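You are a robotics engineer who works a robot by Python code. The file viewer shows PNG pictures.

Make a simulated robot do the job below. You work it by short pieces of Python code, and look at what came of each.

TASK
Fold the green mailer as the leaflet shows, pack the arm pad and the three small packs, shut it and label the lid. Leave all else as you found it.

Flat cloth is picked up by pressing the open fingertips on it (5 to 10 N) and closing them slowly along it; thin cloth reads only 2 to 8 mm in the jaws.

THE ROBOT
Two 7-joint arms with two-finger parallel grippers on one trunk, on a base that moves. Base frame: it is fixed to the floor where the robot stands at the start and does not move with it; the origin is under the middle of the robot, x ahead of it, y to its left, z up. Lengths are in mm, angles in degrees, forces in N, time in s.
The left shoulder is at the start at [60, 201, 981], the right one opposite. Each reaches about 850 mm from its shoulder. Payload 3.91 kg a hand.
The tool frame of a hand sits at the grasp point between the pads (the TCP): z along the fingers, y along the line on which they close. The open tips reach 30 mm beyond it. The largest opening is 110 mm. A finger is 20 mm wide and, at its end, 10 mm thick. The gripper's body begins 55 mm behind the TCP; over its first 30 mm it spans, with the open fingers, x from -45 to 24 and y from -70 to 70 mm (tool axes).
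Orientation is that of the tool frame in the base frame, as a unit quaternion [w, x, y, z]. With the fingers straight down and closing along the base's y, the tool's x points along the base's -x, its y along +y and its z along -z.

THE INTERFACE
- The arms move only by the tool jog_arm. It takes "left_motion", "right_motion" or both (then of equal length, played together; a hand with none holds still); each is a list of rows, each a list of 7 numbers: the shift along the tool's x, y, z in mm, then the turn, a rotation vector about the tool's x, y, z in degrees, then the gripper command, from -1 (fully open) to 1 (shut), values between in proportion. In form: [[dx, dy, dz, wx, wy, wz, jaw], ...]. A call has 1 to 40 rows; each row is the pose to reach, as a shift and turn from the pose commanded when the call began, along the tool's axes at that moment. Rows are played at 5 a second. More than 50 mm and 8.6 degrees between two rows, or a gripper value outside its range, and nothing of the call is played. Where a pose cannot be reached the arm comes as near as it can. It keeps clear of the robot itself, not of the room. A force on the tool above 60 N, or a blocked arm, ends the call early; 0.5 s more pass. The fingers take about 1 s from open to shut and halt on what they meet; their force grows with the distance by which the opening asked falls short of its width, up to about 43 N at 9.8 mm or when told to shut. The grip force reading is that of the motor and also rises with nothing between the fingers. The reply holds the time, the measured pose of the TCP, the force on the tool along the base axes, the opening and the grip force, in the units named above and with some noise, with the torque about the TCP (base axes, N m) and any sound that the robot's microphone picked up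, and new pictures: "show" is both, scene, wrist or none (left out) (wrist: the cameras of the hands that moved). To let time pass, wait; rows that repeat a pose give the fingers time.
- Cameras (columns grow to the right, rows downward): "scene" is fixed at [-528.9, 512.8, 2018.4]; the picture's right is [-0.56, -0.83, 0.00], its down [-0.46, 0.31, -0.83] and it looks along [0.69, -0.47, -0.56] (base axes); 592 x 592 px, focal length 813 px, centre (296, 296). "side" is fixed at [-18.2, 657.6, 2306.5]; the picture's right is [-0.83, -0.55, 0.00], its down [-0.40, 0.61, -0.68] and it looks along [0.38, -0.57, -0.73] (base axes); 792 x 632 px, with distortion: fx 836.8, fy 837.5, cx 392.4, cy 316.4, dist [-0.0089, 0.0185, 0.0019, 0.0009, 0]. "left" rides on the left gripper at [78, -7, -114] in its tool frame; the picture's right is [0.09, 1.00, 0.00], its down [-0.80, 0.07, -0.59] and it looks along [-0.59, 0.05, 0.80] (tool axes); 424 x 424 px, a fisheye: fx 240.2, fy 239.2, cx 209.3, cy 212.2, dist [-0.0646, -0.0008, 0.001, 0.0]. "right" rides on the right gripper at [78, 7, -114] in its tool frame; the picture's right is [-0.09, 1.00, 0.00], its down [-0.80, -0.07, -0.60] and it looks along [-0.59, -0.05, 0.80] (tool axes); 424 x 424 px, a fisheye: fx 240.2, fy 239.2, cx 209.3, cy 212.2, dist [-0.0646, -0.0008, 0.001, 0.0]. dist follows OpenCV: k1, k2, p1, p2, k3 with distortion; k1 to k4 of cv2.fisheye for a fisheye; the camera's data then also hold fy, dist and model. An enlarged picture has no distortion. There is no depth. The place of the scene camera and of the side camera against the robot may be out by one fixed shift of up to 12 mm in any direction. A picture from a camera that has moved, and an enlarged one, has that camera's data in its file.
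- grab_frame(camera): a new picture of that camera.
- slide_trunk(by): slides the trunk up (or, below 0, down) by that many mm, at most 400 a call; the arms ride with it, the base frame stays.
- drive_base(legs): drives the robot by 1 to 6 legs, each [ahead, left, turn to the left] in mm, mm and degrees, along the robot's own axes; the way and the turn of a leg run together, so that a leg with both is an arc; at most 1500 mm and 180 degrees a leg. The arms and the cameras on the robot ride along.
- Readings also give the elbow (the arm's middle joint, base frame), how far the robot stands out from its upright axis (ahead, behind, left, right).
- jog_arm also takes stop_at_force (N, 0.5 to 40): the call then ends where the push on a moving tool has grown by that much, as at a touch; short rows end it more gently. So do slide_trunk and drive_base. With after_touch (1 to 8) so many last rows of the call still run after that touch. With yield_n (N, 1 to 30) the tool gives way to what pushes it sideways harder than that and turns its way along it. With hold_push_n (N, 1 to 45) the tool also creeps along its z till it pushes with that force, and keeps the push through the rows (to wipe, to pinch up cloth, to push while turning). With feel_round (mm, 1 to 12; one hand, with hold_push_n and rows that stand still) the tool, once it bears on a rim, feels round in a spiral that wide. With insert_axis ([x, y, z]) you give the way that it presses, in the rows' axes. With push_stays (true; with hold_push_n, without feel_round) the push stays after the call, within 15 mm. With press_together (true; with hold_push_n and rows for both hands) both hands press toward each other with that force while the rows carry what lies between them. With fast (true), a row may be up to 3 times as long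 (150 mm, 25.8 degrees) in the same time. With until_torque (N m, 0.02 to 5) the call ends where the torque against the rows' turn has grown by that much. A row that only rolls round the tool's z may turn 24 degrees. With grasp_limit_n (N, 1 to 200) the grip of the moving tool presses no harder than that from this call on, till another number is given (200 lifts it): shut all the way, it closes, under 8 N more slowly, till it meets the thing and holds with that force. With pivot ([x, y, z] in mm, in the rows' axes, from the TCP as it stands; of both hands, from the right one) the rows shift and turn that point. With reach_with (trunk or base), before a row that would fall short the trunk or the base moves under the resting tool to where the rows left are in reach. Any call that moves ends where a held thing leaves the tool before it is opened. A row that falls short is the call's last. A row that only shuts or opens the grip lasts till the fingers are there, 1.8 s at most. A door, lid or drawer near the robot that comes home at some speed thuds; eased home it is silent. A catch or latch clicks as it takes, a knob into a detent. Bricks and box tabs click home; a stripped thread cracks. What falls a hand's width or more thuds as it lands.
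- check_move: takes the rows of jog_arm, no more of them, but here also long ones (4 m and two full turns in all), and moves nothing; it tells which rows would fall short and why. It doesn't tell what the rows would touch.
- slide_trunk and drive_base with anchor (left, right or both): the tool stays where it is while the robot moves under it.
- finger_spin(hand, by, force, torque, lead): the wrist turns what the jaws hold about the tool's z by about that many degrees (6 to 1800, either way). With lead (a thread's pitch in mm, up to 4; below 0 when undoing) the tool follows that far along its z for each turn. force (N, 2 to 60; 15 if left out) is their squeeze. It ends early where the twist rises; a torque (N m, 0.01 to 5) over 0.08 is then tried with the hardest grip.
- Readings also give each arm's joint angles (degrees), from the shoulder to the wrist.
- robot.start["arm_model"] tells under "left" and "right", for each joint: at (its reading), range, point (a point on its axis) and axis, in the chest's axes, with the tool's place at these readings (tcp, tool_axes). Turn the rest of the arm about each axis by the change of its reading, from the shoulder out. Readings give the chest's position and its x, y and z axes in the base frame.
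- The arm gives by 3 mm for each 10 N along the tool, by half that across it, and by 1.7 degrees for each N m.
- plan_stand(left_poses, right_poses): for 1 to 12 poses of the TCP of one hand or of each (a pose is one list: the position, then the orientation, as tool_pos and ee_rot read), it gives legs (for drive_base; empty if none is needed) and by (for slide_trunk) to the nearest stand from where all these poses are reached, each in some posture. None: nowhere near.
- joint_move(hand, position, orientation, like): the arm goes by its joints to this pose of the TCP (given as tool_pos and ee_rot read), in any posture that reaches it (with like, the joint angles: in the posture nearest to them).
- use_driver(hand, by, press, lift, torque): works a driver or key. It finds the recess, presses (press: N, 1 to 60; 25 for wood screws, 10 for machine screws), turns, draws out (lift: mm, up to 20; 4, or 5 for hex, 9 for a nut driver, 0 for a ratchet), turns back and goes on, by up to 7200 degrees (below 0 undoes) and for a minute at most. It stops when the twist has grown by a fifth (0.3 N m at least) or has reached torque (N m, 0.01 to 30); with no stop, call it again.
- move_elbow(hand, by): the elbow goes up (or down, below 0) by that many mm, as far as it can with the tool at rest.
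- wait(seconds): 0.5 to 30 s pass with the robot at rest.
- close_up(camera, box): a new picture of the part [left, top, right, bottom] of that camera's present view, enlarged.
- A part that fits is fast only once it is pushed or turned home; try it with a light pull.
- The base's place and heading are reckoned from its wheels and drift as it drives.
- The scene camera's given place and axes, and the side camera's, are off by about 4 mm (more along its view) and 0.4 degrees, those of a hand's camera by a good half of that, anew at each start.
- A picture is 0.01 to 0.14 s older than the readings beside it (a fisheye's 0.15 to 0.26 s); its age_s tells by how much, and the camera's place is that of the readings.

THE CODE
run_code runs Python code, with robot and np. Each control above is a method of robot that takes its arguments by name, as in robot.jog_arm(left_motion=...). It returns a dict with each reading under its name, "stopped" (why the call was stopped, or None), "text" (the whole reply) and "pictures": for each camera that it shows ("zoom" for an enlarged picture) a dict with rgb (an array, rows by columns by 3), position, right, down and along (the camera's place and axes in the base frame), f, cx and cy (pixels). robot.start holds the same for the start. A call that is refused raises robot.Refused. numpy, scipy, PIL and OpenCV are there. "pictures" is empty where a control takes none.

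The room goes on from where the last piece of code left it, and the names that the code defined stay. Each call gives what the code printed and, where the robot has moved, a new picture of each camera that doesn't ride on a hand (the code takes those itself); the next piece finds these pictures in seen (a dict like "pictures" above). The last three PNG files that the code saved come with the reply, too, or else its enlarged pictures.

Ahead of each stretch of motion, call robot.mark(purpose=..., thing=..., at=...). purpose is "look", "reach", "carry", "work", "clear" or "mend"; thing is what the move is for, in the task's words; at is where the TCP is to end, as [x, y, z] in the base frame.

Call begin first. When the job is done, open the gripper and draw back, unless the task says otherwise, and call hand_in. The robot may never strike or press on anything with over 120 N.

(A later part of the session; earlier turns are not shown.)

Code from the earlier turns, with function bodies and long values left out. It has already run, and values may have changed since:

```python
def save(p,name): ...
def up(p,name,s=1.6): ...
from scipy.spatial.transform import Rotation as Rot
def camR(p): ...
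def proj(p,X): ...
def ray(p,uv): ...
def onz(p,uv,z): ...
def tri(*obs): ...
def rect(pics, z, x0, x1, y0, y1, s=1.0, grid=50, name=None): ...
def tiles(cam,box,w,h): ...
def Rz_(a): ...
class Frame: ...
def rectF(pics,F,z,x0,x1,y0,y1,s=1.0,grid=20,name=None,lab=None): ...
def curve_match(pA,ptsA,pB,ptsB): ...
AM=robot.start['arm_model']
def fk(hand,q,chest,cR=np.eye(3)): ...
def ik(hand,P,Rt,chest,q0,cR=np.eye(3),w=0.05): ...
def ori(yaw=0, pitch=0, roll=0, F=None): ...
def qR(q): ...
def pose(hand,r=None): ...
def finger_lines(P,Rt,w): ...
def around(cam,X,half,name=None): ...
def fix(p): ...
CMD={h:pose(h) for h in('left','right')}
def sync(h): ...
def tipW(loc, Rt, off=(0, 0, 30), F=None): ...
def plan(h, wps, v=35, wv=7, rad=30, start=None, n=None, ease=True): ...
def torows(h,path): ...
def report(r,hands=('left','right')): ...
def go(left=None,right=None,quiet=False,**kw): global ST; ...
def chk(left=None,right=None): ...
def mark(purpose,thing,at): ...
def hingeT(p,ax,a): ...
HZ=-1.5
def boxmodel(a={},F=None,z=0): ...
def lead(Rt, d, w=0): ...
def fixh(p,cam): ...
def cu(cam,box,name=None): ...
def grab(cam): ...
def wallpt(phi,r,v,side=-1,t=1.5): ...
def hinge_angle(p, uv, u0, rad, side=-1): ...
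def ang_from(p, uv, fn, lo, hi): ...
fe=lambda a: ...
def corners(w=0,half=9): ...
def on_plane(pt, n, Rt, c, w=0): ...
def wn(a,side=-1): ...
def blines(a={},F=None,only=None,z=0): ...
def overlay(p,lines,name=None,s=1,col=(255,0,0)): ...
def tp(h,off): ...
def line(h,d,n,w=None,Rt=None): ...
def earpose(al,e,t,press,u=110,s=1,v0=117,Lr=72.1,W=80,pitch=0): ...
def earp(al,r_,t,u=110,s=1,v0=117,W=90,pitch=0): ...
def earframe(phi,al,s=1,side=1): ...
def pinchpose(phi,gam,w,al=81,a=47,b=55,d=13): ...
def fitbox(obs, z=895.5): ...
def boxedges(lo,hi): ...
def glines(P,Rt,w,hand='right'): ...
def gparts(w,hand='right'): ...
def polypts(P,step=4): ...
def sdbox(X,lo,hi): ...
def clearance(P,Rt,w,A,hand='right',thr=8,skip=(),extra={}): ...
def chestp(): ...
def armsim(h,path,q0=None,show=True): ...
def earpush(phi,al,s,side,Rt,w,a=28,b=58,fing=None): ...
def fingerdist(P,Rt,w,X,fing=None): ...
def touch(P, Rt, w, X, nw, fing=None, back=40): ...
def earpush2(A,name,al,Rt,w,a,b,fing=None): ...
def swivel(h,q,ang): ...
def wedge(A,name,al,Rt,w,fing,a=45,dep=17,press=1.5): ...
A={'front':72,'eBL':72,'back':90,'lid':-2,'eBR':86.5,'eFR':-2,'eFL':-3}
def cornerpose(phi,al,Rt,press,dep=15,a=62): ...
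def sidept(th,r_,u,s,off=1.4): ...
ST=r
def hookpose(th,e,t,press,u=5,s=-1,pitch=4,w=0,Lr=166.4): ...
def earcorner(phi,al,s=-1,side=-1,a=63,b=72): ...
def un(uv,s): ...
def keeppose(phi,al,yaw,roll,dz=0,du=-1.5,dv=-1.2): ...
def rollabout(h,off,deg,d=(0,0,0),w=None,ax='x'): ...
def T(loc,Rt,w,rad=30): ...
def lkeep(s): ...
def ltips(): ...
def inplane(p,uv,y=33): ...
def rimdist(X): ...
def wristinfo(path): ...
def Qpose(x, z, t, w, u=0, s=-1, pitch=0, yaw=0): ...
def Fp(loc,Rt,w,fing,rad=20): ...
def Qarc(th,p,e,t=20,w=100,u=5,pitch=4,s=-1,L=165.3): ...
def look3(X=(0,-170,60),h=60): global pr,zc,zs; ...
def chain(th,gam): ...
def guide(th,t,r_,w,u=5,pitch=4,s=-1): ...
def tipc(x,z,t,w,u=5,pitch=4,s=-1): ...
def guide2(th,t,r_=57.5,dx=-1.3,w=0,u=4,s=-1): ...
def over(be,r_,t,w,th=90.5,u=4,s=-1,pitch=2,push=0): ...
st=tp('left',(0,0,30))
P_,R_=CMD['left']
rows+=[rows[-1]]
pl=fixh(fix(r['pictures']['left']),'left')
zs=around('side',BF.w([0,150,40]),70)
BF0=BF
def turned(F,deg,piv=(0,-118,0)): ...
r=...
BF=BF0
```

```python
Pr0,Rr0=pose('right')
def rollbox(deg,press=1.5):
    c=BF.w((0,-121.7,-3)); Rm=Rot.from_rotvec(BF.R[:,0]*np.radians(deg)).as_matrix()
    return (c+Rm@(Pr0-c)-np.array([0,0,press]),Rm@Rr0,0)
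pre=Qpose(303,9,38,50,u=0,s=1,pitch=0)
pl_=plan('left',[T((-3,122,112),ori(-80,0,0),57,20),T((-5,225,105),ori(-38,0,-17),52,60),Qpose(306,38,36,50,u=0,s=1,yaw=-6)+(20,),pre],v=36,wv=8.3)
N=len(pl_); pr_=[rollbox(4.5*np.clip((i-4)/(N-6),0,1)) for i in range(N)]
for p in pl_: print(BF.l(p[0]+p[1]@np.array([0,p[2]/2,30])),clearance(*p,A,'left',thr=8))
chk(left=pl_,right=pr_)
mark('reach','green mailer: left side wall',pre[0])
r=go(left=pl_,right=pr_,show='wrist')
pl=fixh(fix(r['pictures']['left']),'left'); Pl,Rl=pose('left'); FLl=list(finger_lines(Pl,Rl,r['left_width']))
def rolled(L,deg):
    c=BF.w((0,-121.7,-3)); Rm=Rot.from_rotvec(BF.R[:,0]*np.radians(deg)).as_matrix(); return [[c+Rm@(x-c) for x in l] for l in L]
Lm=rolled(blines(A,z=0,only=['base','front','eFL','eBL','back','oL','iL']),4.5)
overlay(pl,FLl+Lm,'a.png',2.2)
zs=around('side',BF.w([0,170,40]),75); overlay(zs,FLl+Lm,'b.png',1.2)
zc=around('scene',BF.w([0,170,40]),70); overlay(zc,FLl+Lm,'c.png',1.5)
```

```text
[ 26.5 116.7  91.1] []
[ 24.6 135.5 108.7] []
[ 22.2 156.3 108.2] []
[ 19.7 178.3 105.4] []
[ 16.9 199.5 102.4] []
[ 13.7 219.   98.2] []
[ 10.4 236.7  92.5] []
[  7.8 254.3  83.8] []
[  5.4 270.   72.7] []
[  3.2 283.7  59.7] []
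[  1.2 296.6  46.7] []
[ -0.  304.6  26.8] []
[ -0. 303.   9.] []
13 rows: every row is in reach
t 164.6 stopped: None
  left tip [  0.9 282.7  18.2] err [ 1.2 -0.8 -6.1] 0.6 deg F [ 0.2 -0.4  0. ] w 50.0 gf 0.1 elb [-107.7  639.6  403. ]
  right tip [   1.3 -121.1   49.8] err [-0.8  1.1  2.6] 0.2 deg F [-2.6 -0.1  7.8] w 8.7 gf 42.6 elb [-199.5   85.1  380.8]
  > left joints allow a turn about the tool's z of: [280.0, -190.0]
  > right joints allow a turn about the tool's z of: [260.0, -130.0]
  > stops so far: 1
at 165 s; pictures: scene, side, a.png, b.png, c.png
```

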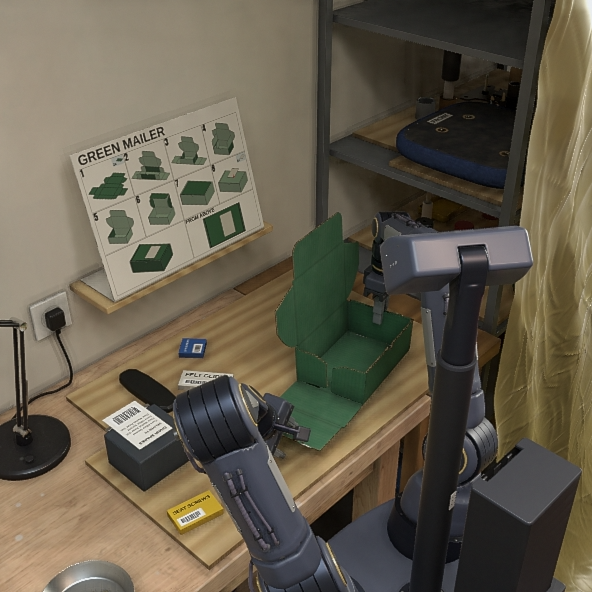

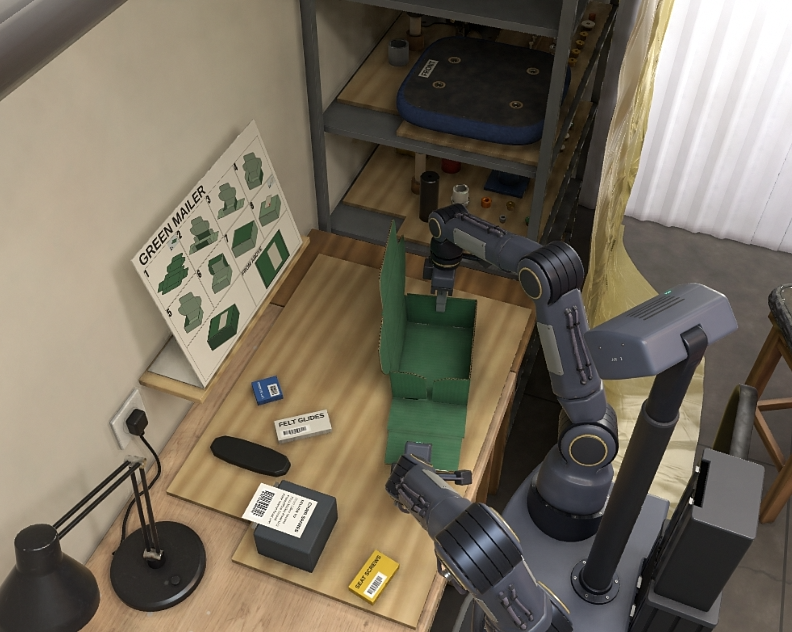

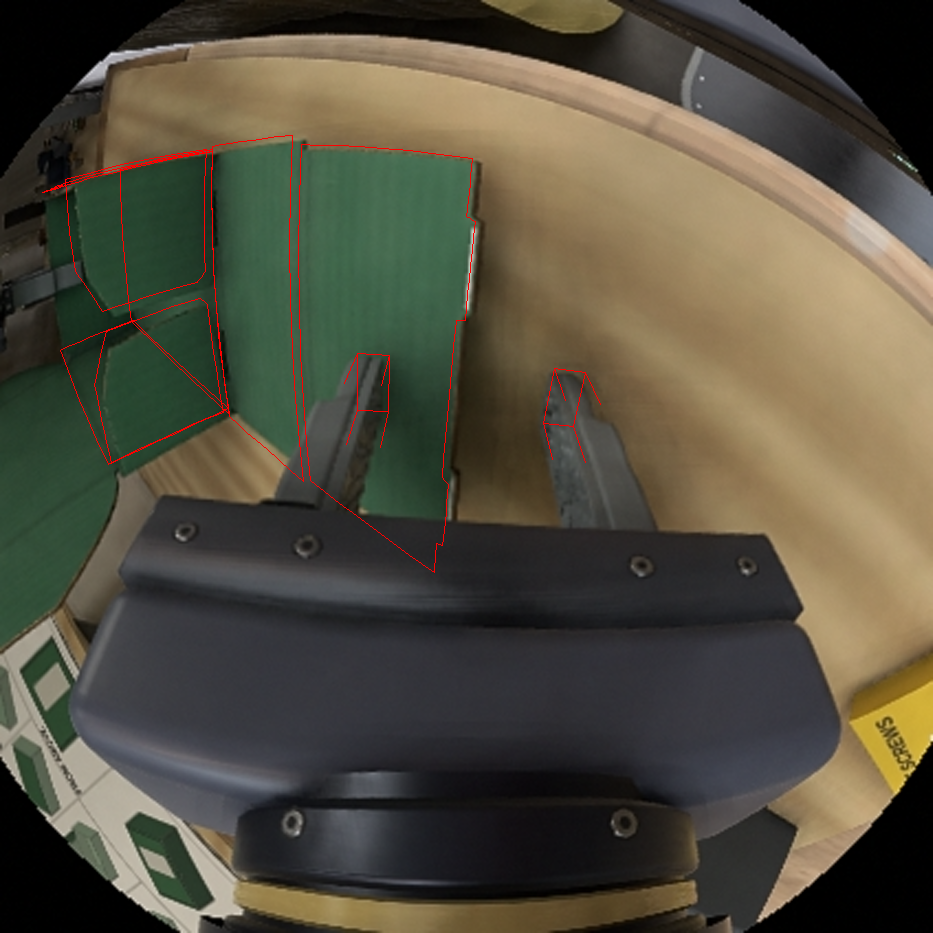

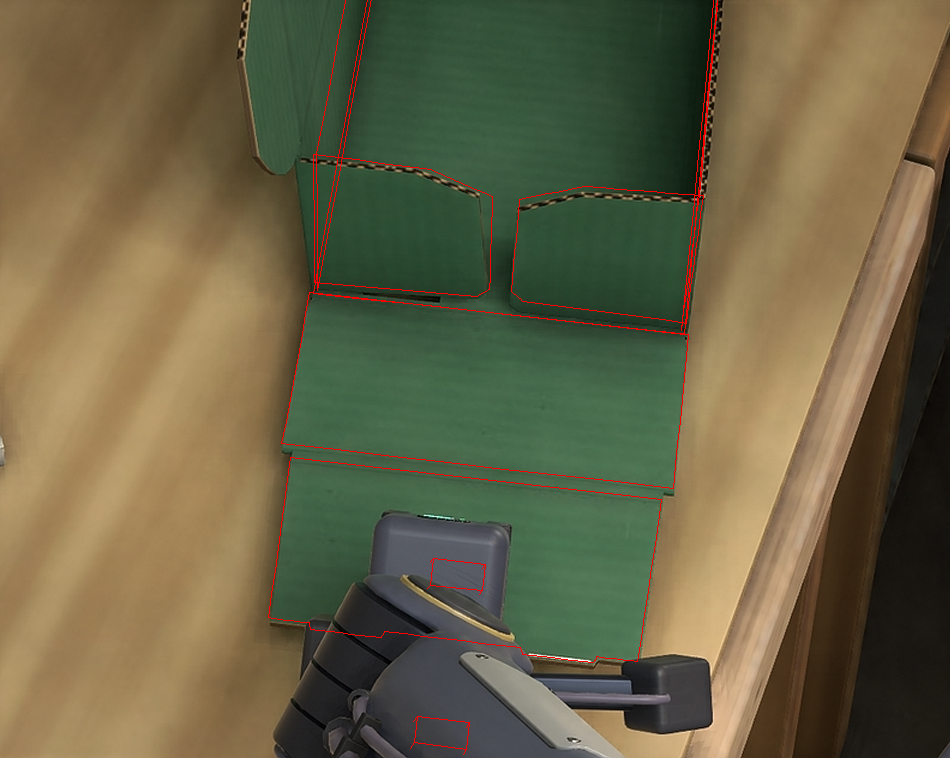

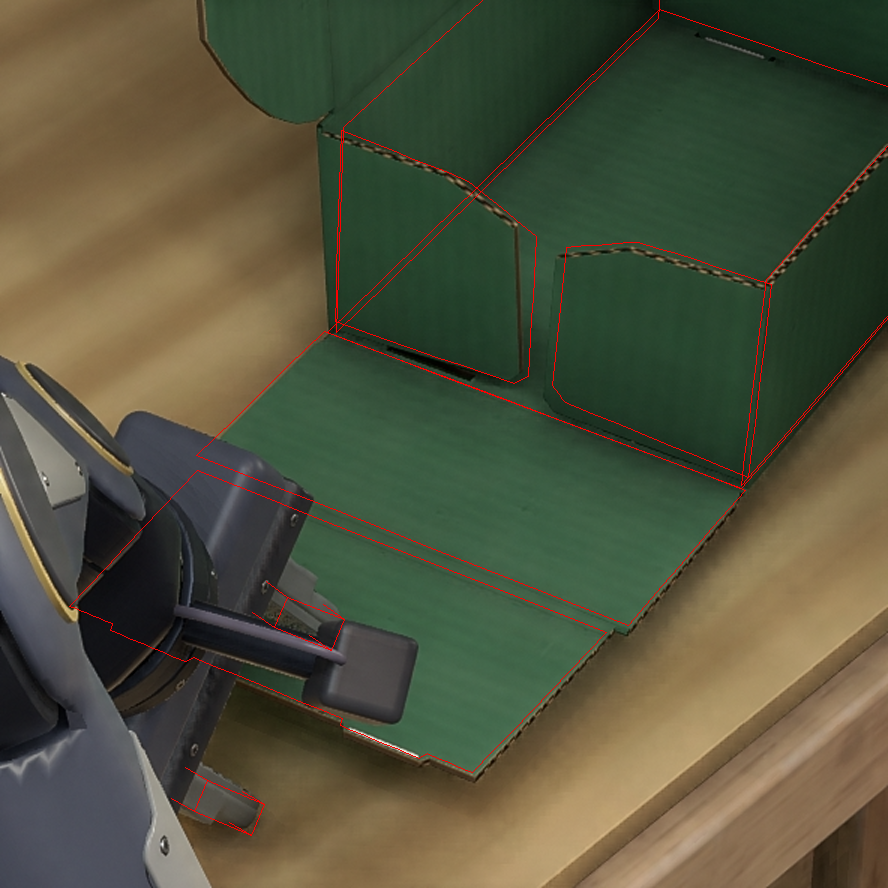

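```python
sync('left'); A.update(back=84,front=89.5,eBL=88,eFL=90)
def QL(th,p,e,t,rho,w=50,L=165.8):
    a=np.radians(th); E=np.array([120.3+(L-p)*np.cos(a)+1.4*np.sin(a),HZ+(L-p)*np.sin(a)-1.4*np.cos(a)])
    c=np.array([-121.7,-3]); q=np.radians(rho); E=c+np.array([[np.cos(q),-np.sin(q)],[np.sin(q),np.cos(q)]])@(E-c)
    return Qpose(E[0]-e*np.sin(np.radians(t)),E[1]-e*np.cos(np.radians(t)),t,w,u=0,s=1)
pars=[(7,0.5,24,38,3),(15,1,24,38,1.5),(24,2,24,38,0),(33,3,24,36,0),(42,4,24,33,0),(51,5,24,30,0)]
Lrows=[Qpose(288,7,38,50,u=0,s=1),Qpose(273,10,38,50,u=0,s=1)]+[QL(*a) for a in pars]
Rrows=[rollbox(4.5)]*2+[rollbox(a[4],press=1.5+(4 if i>=3 else 0)) for i,a in enumerate(pars)]
for p in Lrows: print(BF.l(p[0]+p[1]@np.array([0,p[2]/2,30])))
chk(left=Lrows,right=Rrows)
mark('work','green mailer: left side wall up',Lrows[-1][0])
r=go(left=Lrows,right=Rrows,show='wrist')
def lookL(X=(0,150,60),h=62,only=['oL','iL','front','eFL','eBL','back','base']):
    global pl,zs,zc
    pl=grab('left'); Pl,Rl=pose('left'); FLl=list(finger_lines(Pl,Rl,ST['left_width'])); Lm=blines(A,z=HZ,only=only)
    overlay(pl,FLl+Lm,'c.png',2.2)
    zc=around('scene',BF.w(X),h); overlay(zc,FLl+Lm,'a.png',1.5)
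    zs=around('side',BF.w(X),h); overlay(zs,FLl+Lm,'b.png',1.2)
A.update(oL=42,sL=9,iL=9); lookL()
```

```text
[ -0. 288.   7.]
[  0. 273.  10.]
[  0.  268.1  19.6]
[ -0.  263.8  31.4]
[ -0.  255.7  44.9]
[ -0.  243.5  66.6]
[ -0.  228.4  85.6]
[ -0.  210.6 101.8]
8 rows: every row is in reach
t 166.7 stopped: None
  left tip [  1.5 190.2 116.3] err [1.4 1.2 2. ] 0.3 deg F [-1.7  3.4  1.1] w 50.1 gf 0.8 elb [-125.7  578.8  413.6]
  right tip [   2.9 -119.    49.8] err [ 0.9 -0.7  6.7] 0.1 deg F [-0.3 -1.4 15.7] w 8.7 gf 43.1 elb [-210.3   92.6  391.3]
  > left joints allow a turn about the tool's z of: [280.0, -150.0]
  > right joints allow a turn about the tool's z of: [250.0, -140.0]
  > stops so far: 1
at 167 s; pictures: scene, side, c.png, a.png, b.png
```

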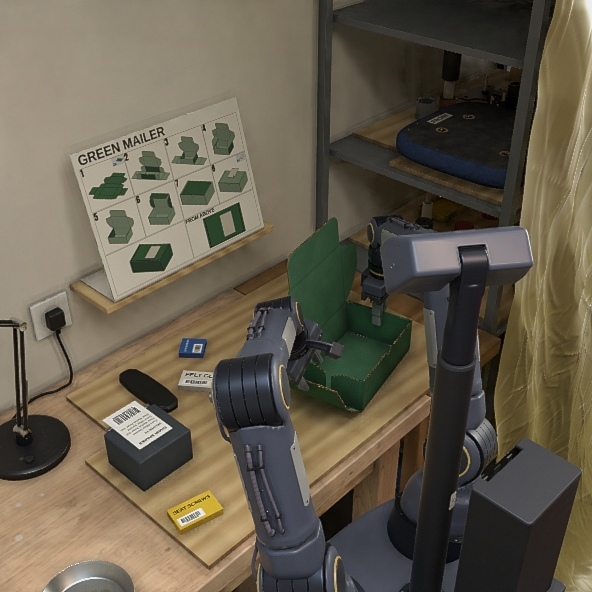

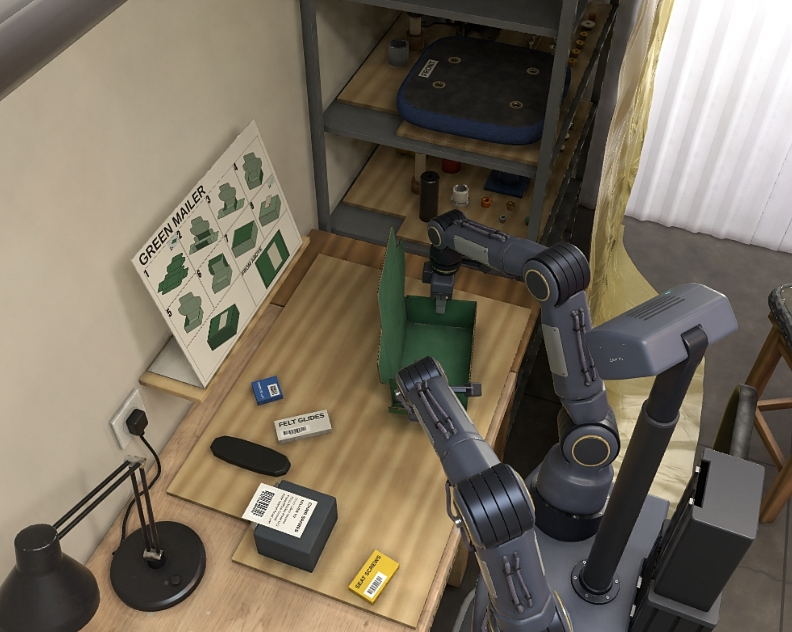

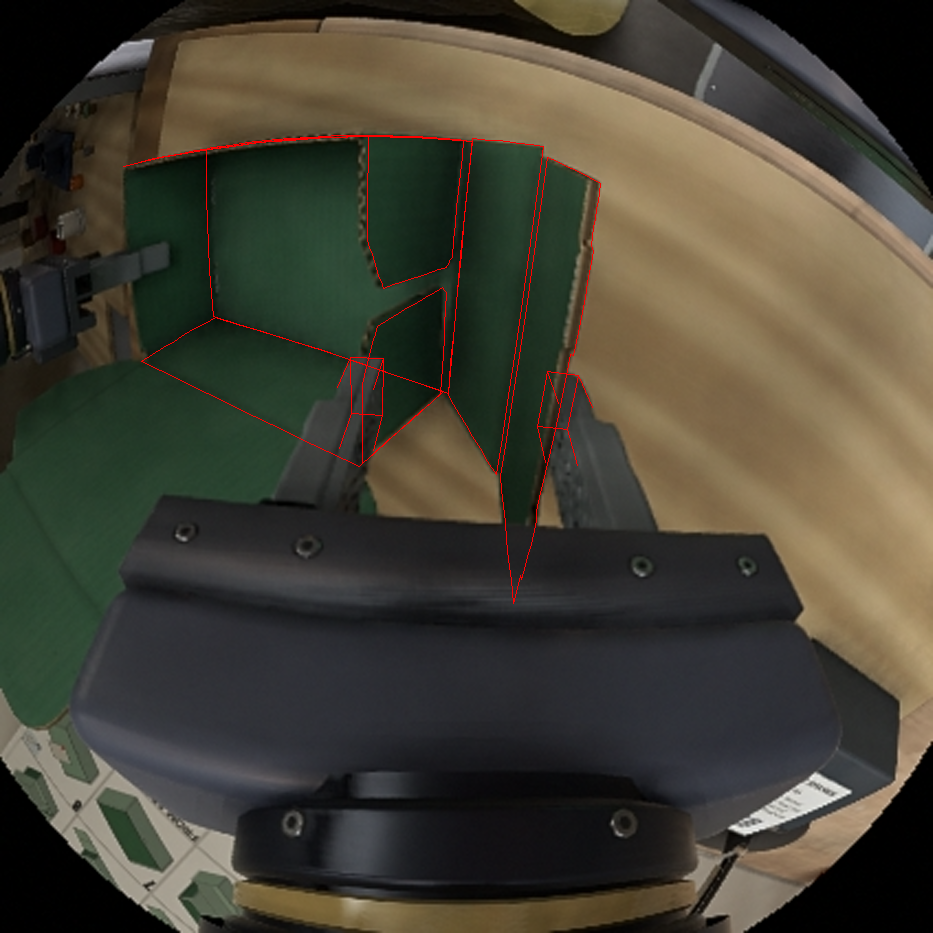

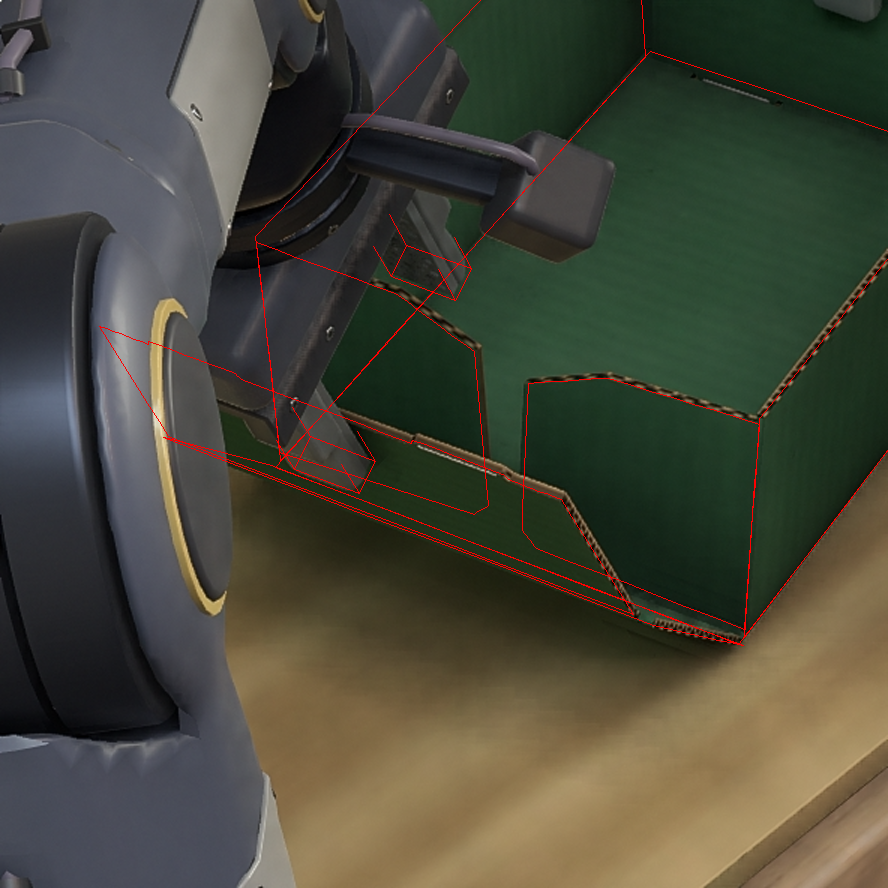

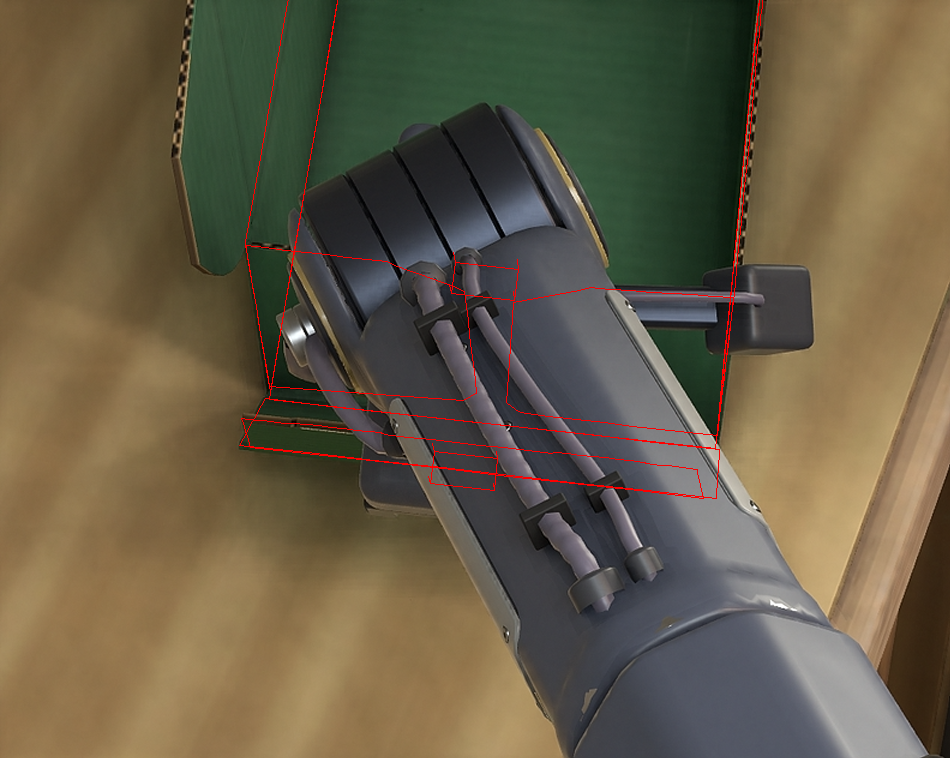

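```python
print(A,HZ)
lookL((0,130,60),80)
```

```text
{'front': 89.5, 'eBL': 88, 'back': 84, 'lid': -1, 'eBR': 90, 'eFR': 90, 'eFL': 90, 'oR': 89, 'sR': 90.5, 'iR': 90.5, 'oL': 42, 'sL': 9, 'iL': 9} -1.5
at 167 s; pictures: c.png, a.png, b.png
```

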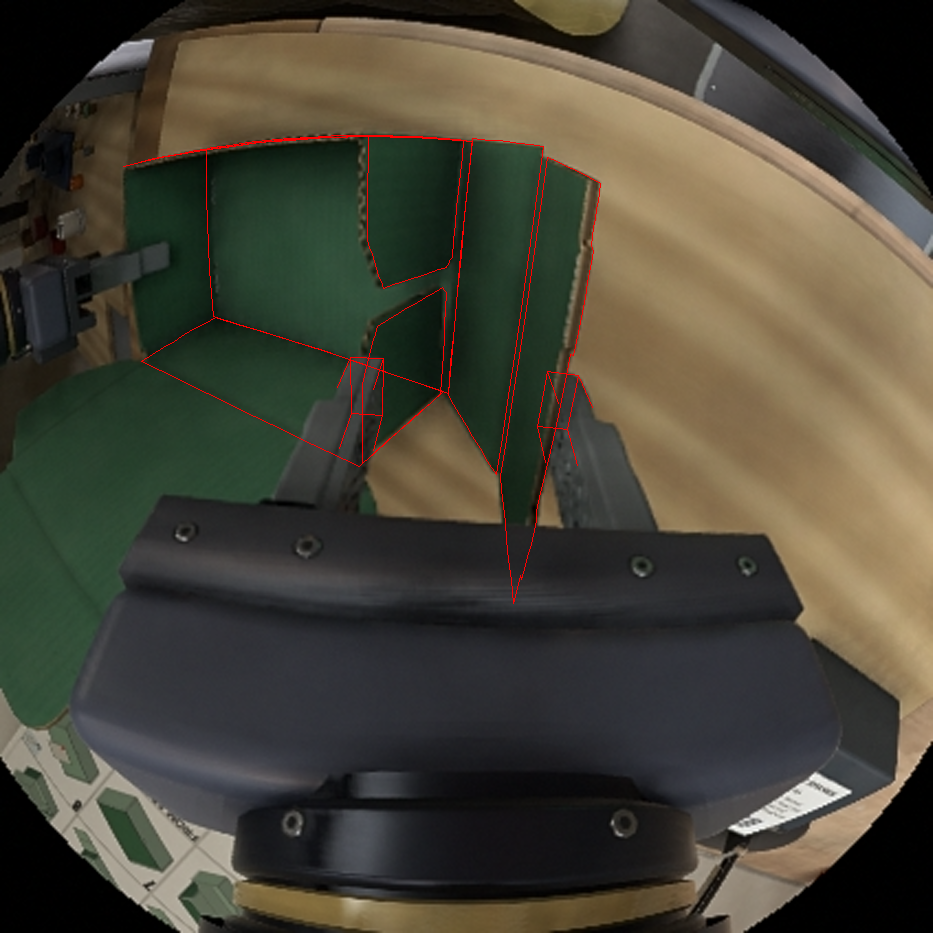

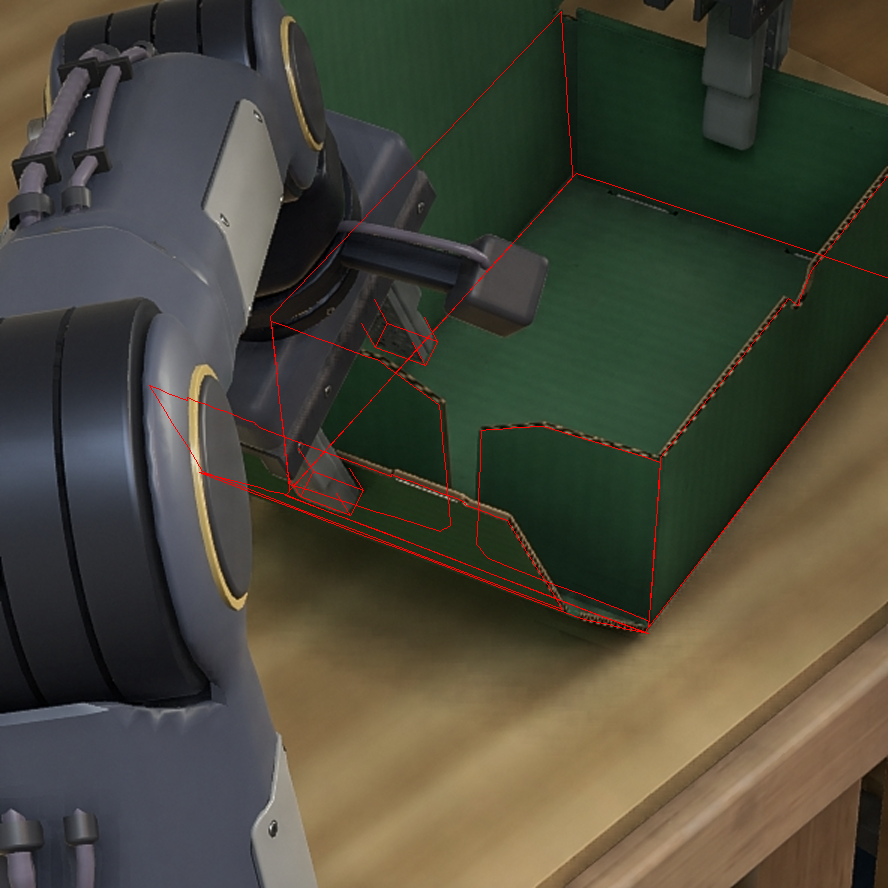

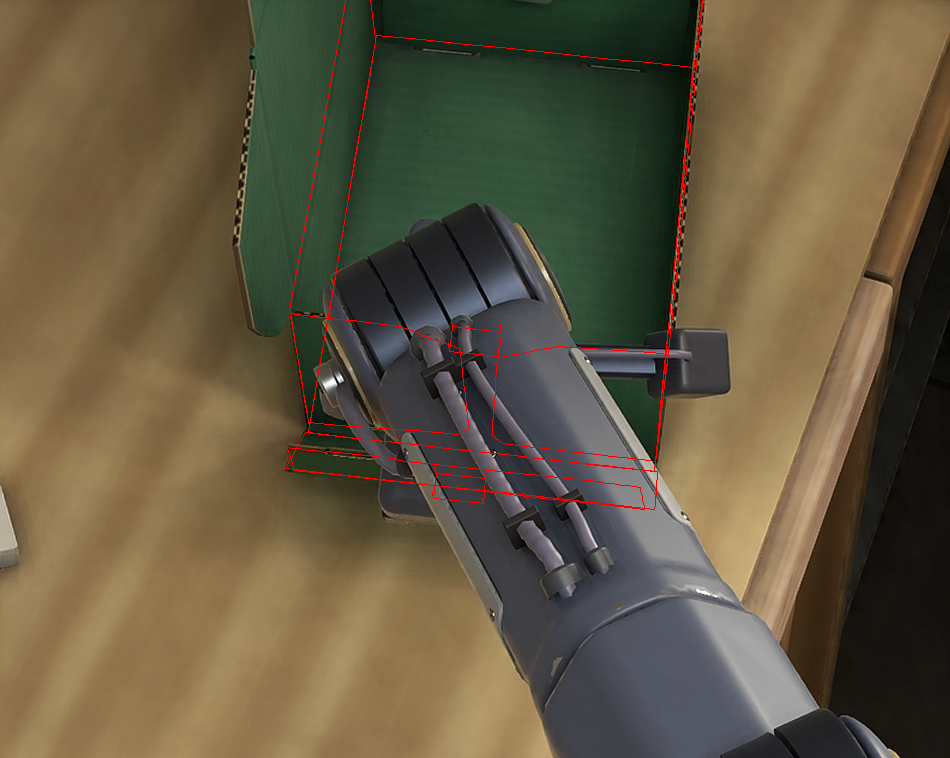

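```python
np.set_printoptions(precision=1,suppress=True)
def OL(be,r_,t,w,th,u=0,pitch=1,push=0): return over(be,r_,t,w,th=th,u=u,s=1,pitch=pitch,push=push)
seq=[(18,52,27,50,48),(18,50,22,50,57),(18,48,17,50,66),(18,46,12,50,75),(19,44,8,50,83),(21,42,5,50,89),(30,40,5,50,90.5),(42,37,7,50,90.5)]
path=[OL(*q) for q in seq]
for q,p in zip(seq,path):
    A2=dict(A); A2.update(oL=q[4],sL=q[0]/2,iL=q[0]/2)
    print(q,BF.l(p[0]+p[1]@np.array([0,p[2]/2,30])),clearance(*p,A2,'left',thr=12))
armsim('left',path); chk(left=path)
print(ST['text'])
```

```text
(18, 52, 27, 50, 48) [  0.  200.3 110.9] ['iL:tip+ -0,fin+ 1']
(18, 50, 22, 50, 57) [ -0.  181.2 120.1] ['iL:tip+ 0,fin+ 3']
(18, 48, 17, 50, 66) [ -0.  161.2 126.1] ['iL:tip+ -0,fin+ 4']
(18, 46, 12, 50, 75) [ -0.  140.9 128.9] ['iL:tip+ 0,fin+ 6']
(19, 44, 8, 50, 83) [ -0.  122.1 128.4] ['iL:tip+ -0,fin+ 8']
(21, 42, 5, 50, 89) [ -0.  107.6 125.5] ['iL:tip+ 1,fin+ 9']
(30, 40, 5, 50, 90.5) [ -0.   98.8 120.6] ['iL:tip+ -0']
(42, 37, 7, 50, 90.5) [ -0.   93.2 113.5] ['iL:tip+ 0']
max err 0.0 tarp axis dist min 331 end q [-59.6  58.2  -8.1  46.2  -3.2  85.4  69.3] elbow [-113.6  389.   337.3]
8 rows: every row is in reach
time: 166.7
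left_tool_pos: [461.2, -188.1, 1037.8]
left_ee_rot: [0.059, -0.215, 0.942, -0.251]
left_force: [-3.0, 2.3, 1.1]
left_torque: [0.1, 0.12, 0.03]
left_width: 50.1
left_finger_force: 0.8
left_joint angles: [-50.2, 23.3, -5.1, 98.8, 4.0, 46.5, 56.7]
left_elbow: [185.4, 94.2, 1309.1]
right_tool_pos: [601.5, -480.2, 975.3]
right_ee_rot: [0.016, -0.223, 0.975, 0.002]
right_force: [0.3, -1.4, 15.7]
right_torque: [-0.09, 0.15, -0.03]
right_width: 8.7
right_finger_force: 43.1
right_joint angles: [-14.5, 22.7, -50.0, 83.7, 1.6, 69.0, -47.1]
right_elbow: [318.8, -381.0, 1286.8]
left joints allow a turn about the tool's z of: [280.0, -150.0]
right joints allow a turn about the tool's z of: [250.0, -140.0]
trunk travel left (down, up): [-425.0, 165.0]
robot x, y, heading: [84.3, -138.6, 10.8]
stands out: [491.0, 287.0, 299.0, 492.0]
chest position: [83.4, -140.9, 980.3]
chest axes: [[0.9819, 0.1891, -0.0007], [-0.1891, 0.9819, 0.0002], [0.0007, 0.0, 1.0]]
stops so far: 1
at 167 s; pictures: scene, side
```

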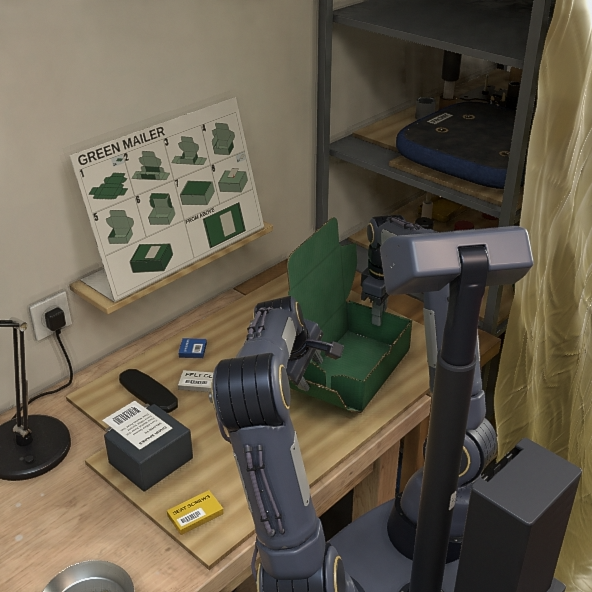

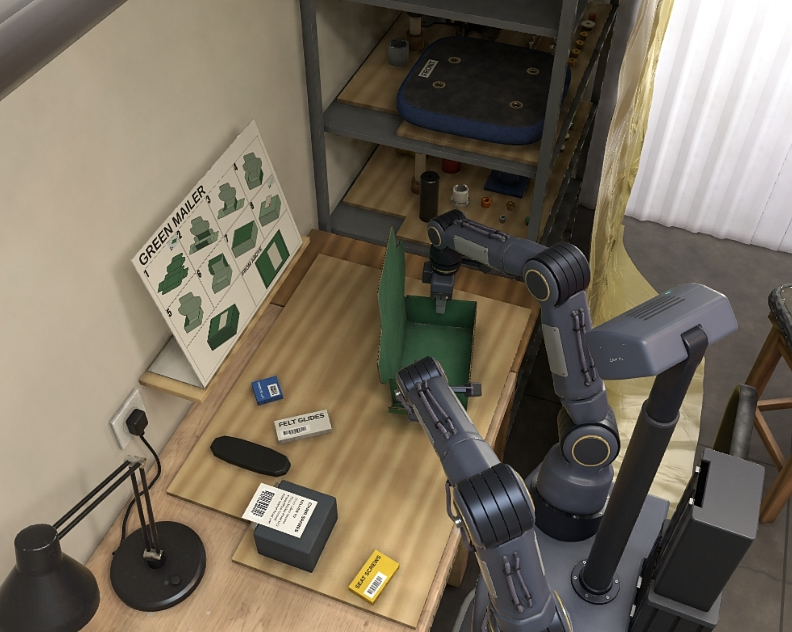

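```python
mark('work','green mailer: left side wall',path[-1][0])
r=go(left=path)
report(r,('right',))
print(tp('left',(0,25,30)))
A.update(oL=90,sL=21,iL=21)
lookL((0,110,70),70)
```

```text
t 168.7 stopped: None
  left tip [  1.   69.5 119.3] err [1.  1.  2.8] 0.3 deg F [0.5 2.3 2.6] w 50.2 gf 1.1 elb [-113.6  387.   341.4]
  > left joints allow a turn about the tool's z of: [260.0, -110.0]
  > stops so far: 1
t 168.7 stopped: None
  right tip [   2.9 -119.1   49.8] err [ 0.9 -0.9  6.7] 0.1 deg F [-0.7 -1.  16.1] w 8.7 gf 43.0 elb [-210.3   92.6  391.3]
  > left joints allow a turn about the tool's z of: [260.0, -110.0]
  > stops so far: 1
[  1.1  94.4 116.4]
at 169 s; pictures: scene, side, c.png, a.png, b.png
```

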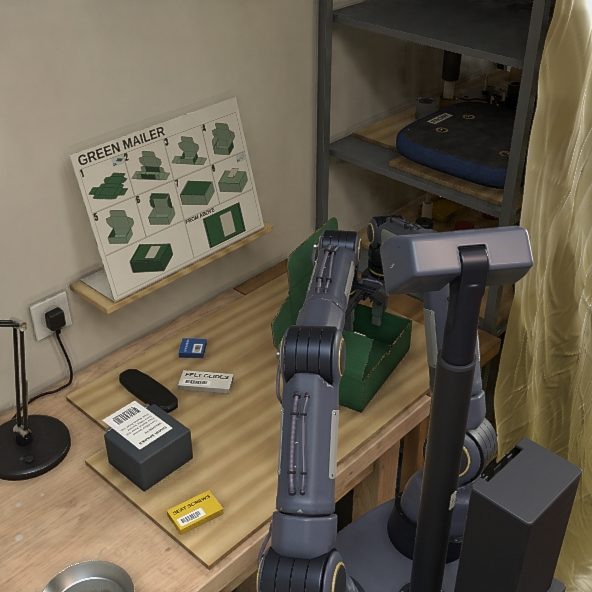

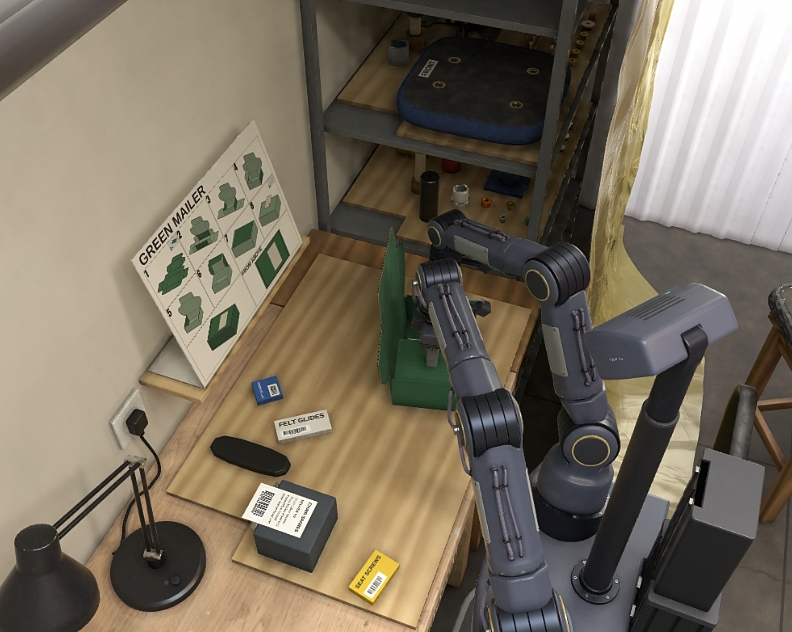

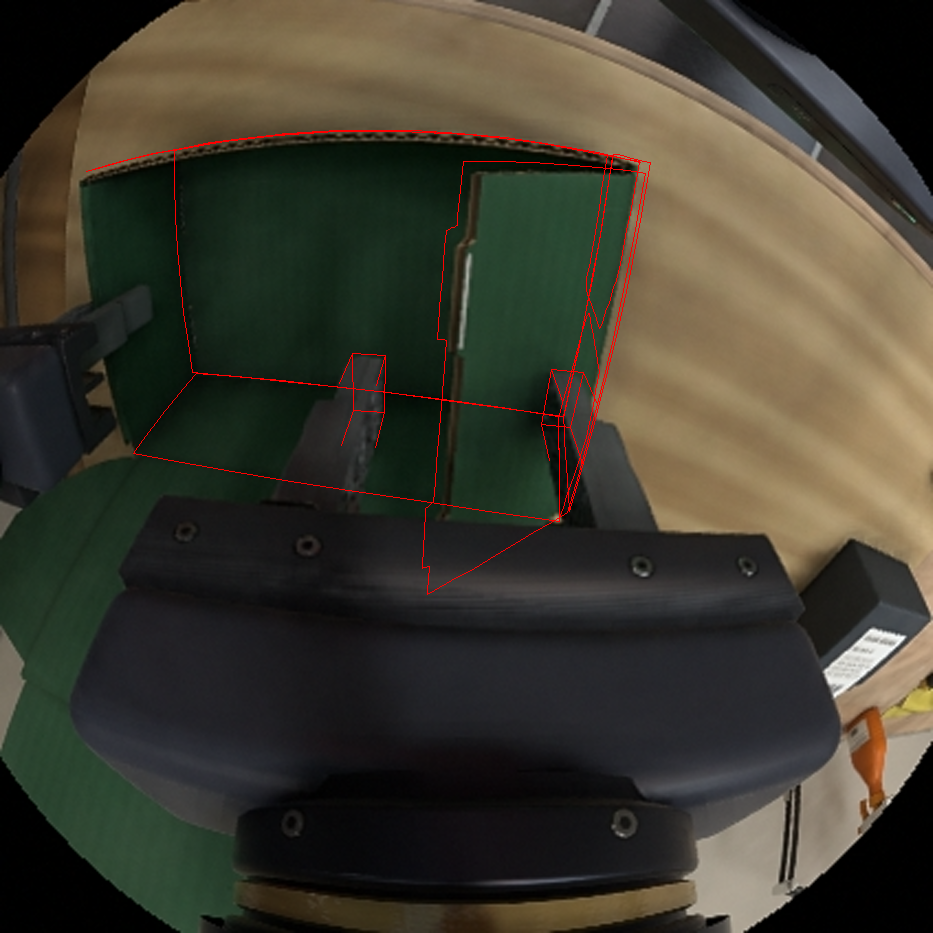

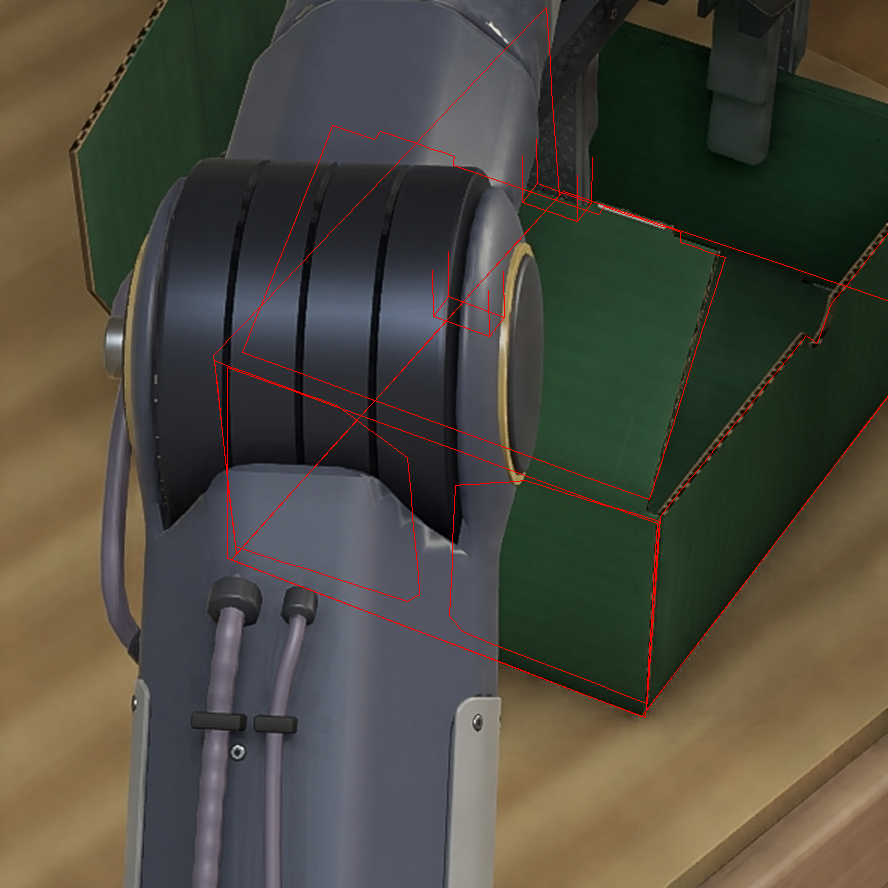

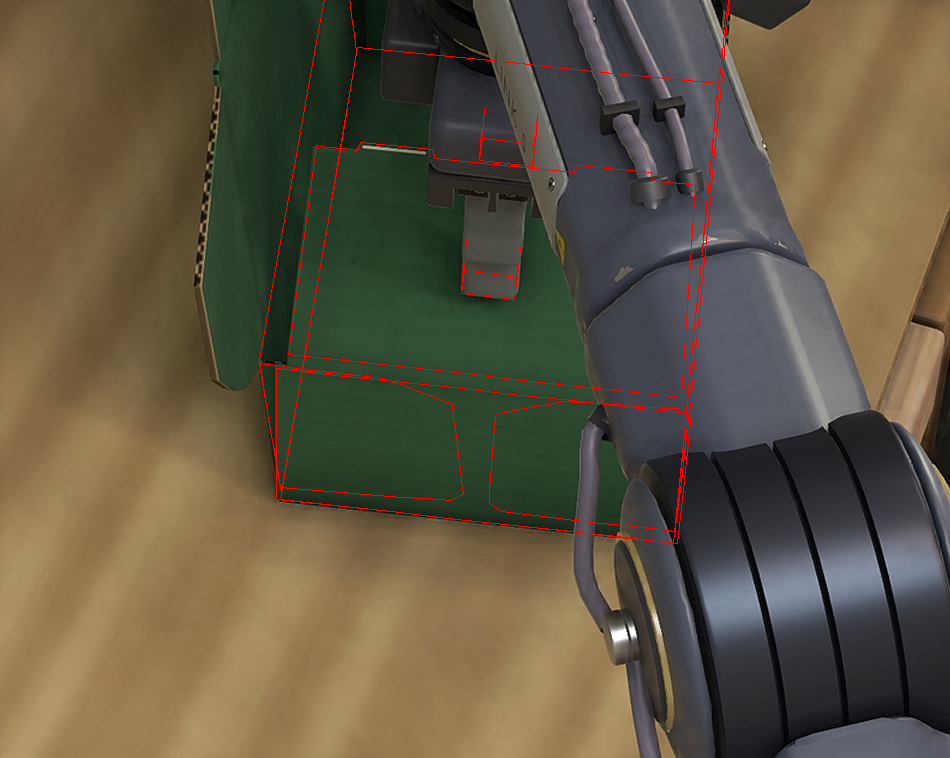

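```python
seq=[(60,35,10,50,90.5),(78,35,10,50,90.5),(95,36,8,50,90.5),(108,38,5,42,89.5),(121,41,1,30,89),(134,46,-3,16,89),(146,51,-7,0,89),(156,55,-10,0,89)]
path=[OL(*q,pitch=2) for q in seq]
for q,p in zip(seq,path):
    A2=dict(A); A2.update(oL=q[4],sL=q[0]/2,iL=q[0]/2)
    print(q,BF.l(p[0]+p[1]@np.array([0,p[2]/2,30])),clearance(*p,A2,'left',thr=12))
o=armsim('left',path)
Pr,Rr=pose('right')
print('hand gap',[round(float(np.linalg.norm((p[0]-p[1][:,2]*200)-(Pr-Rr[:,2]*200)))) for p in path])
mark('work','green mailer: left inner wall',path[-1][0])
r=go(left=path)
report(r,('right',))
print(tp('left',(0,0,30)))
A.update(oL=89,sL=78,iL=78)
lookL((0,100,50),70)
```

```text
(60, 35, 10, 50, 90.5) [  0.   86.5 103.3] ['iL:tip+ 0,tip- 6,fin- 10']
(78, 35, 10, 50, 90.5) [-0.  81.4 92.6] ['iL:tip+ -0,tip- 4']
(95, 36, 8, 50, 90.5) [-0.  71.2 82.5] ['iL:tip+ -0']
(108, 38, 5, 42, 89.5) [ 0.  71.  73.5] ['iL:tip+ -1']
(121, 41, 1, 30, 89) [ 0.  71.3 62.9] ['iL:tip+ -1']
(134, 46, -3, 16, 89) [ 0.  72.3 50.3] ['iL:tip+ -0']
(146, 51, -7, 0, 89) [-0.  76.1 38.1] ['iL:tip+ -1,tip- 6,fin+ 10']
(156, 55, -10, 0, 89) [ 0.  81.8 28.5] ['iL:tip+ -1,tip- 7,fin+ 8']
max err 0.0 tarp axis dist min 311 end q [-60.   71.5 -10.2  39.4  -6.8  94.8  70.5] elbow [-112.7  334.2  281.1]
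hand gap [227, 220, 200, 190, 179, 171, 167, 162]
t 170.8 stopped: None
  left tip [-0.8 81.6 30. ] err [-0.7 -0.1  1.5] 0.1 deg F [-0.2 -0.9  2.7] w 0.0 gf 33.5 elb [-112.5  335.6  284.5]
  > left joints allow a turn about the tool's z of: [260.0, -110.0]
  > stops so far: 1
t 170.8 stopped: None
  right tip [   2.8 -119.1   49.8] err [ 0.8 -1.1  6.7] 0.4 deg F [-0.2  1.2 16.4] w 8.7 gf 43.1 elb [-210.3   92.6  391.3]
  > left joints allow a turn about the tool's z of: [260.0, -110.0]
  > stops so far: 1
[-0.8 81.6 30. ]
at 171 s; pictures: scene, side, c.png, a.png, b.png
```

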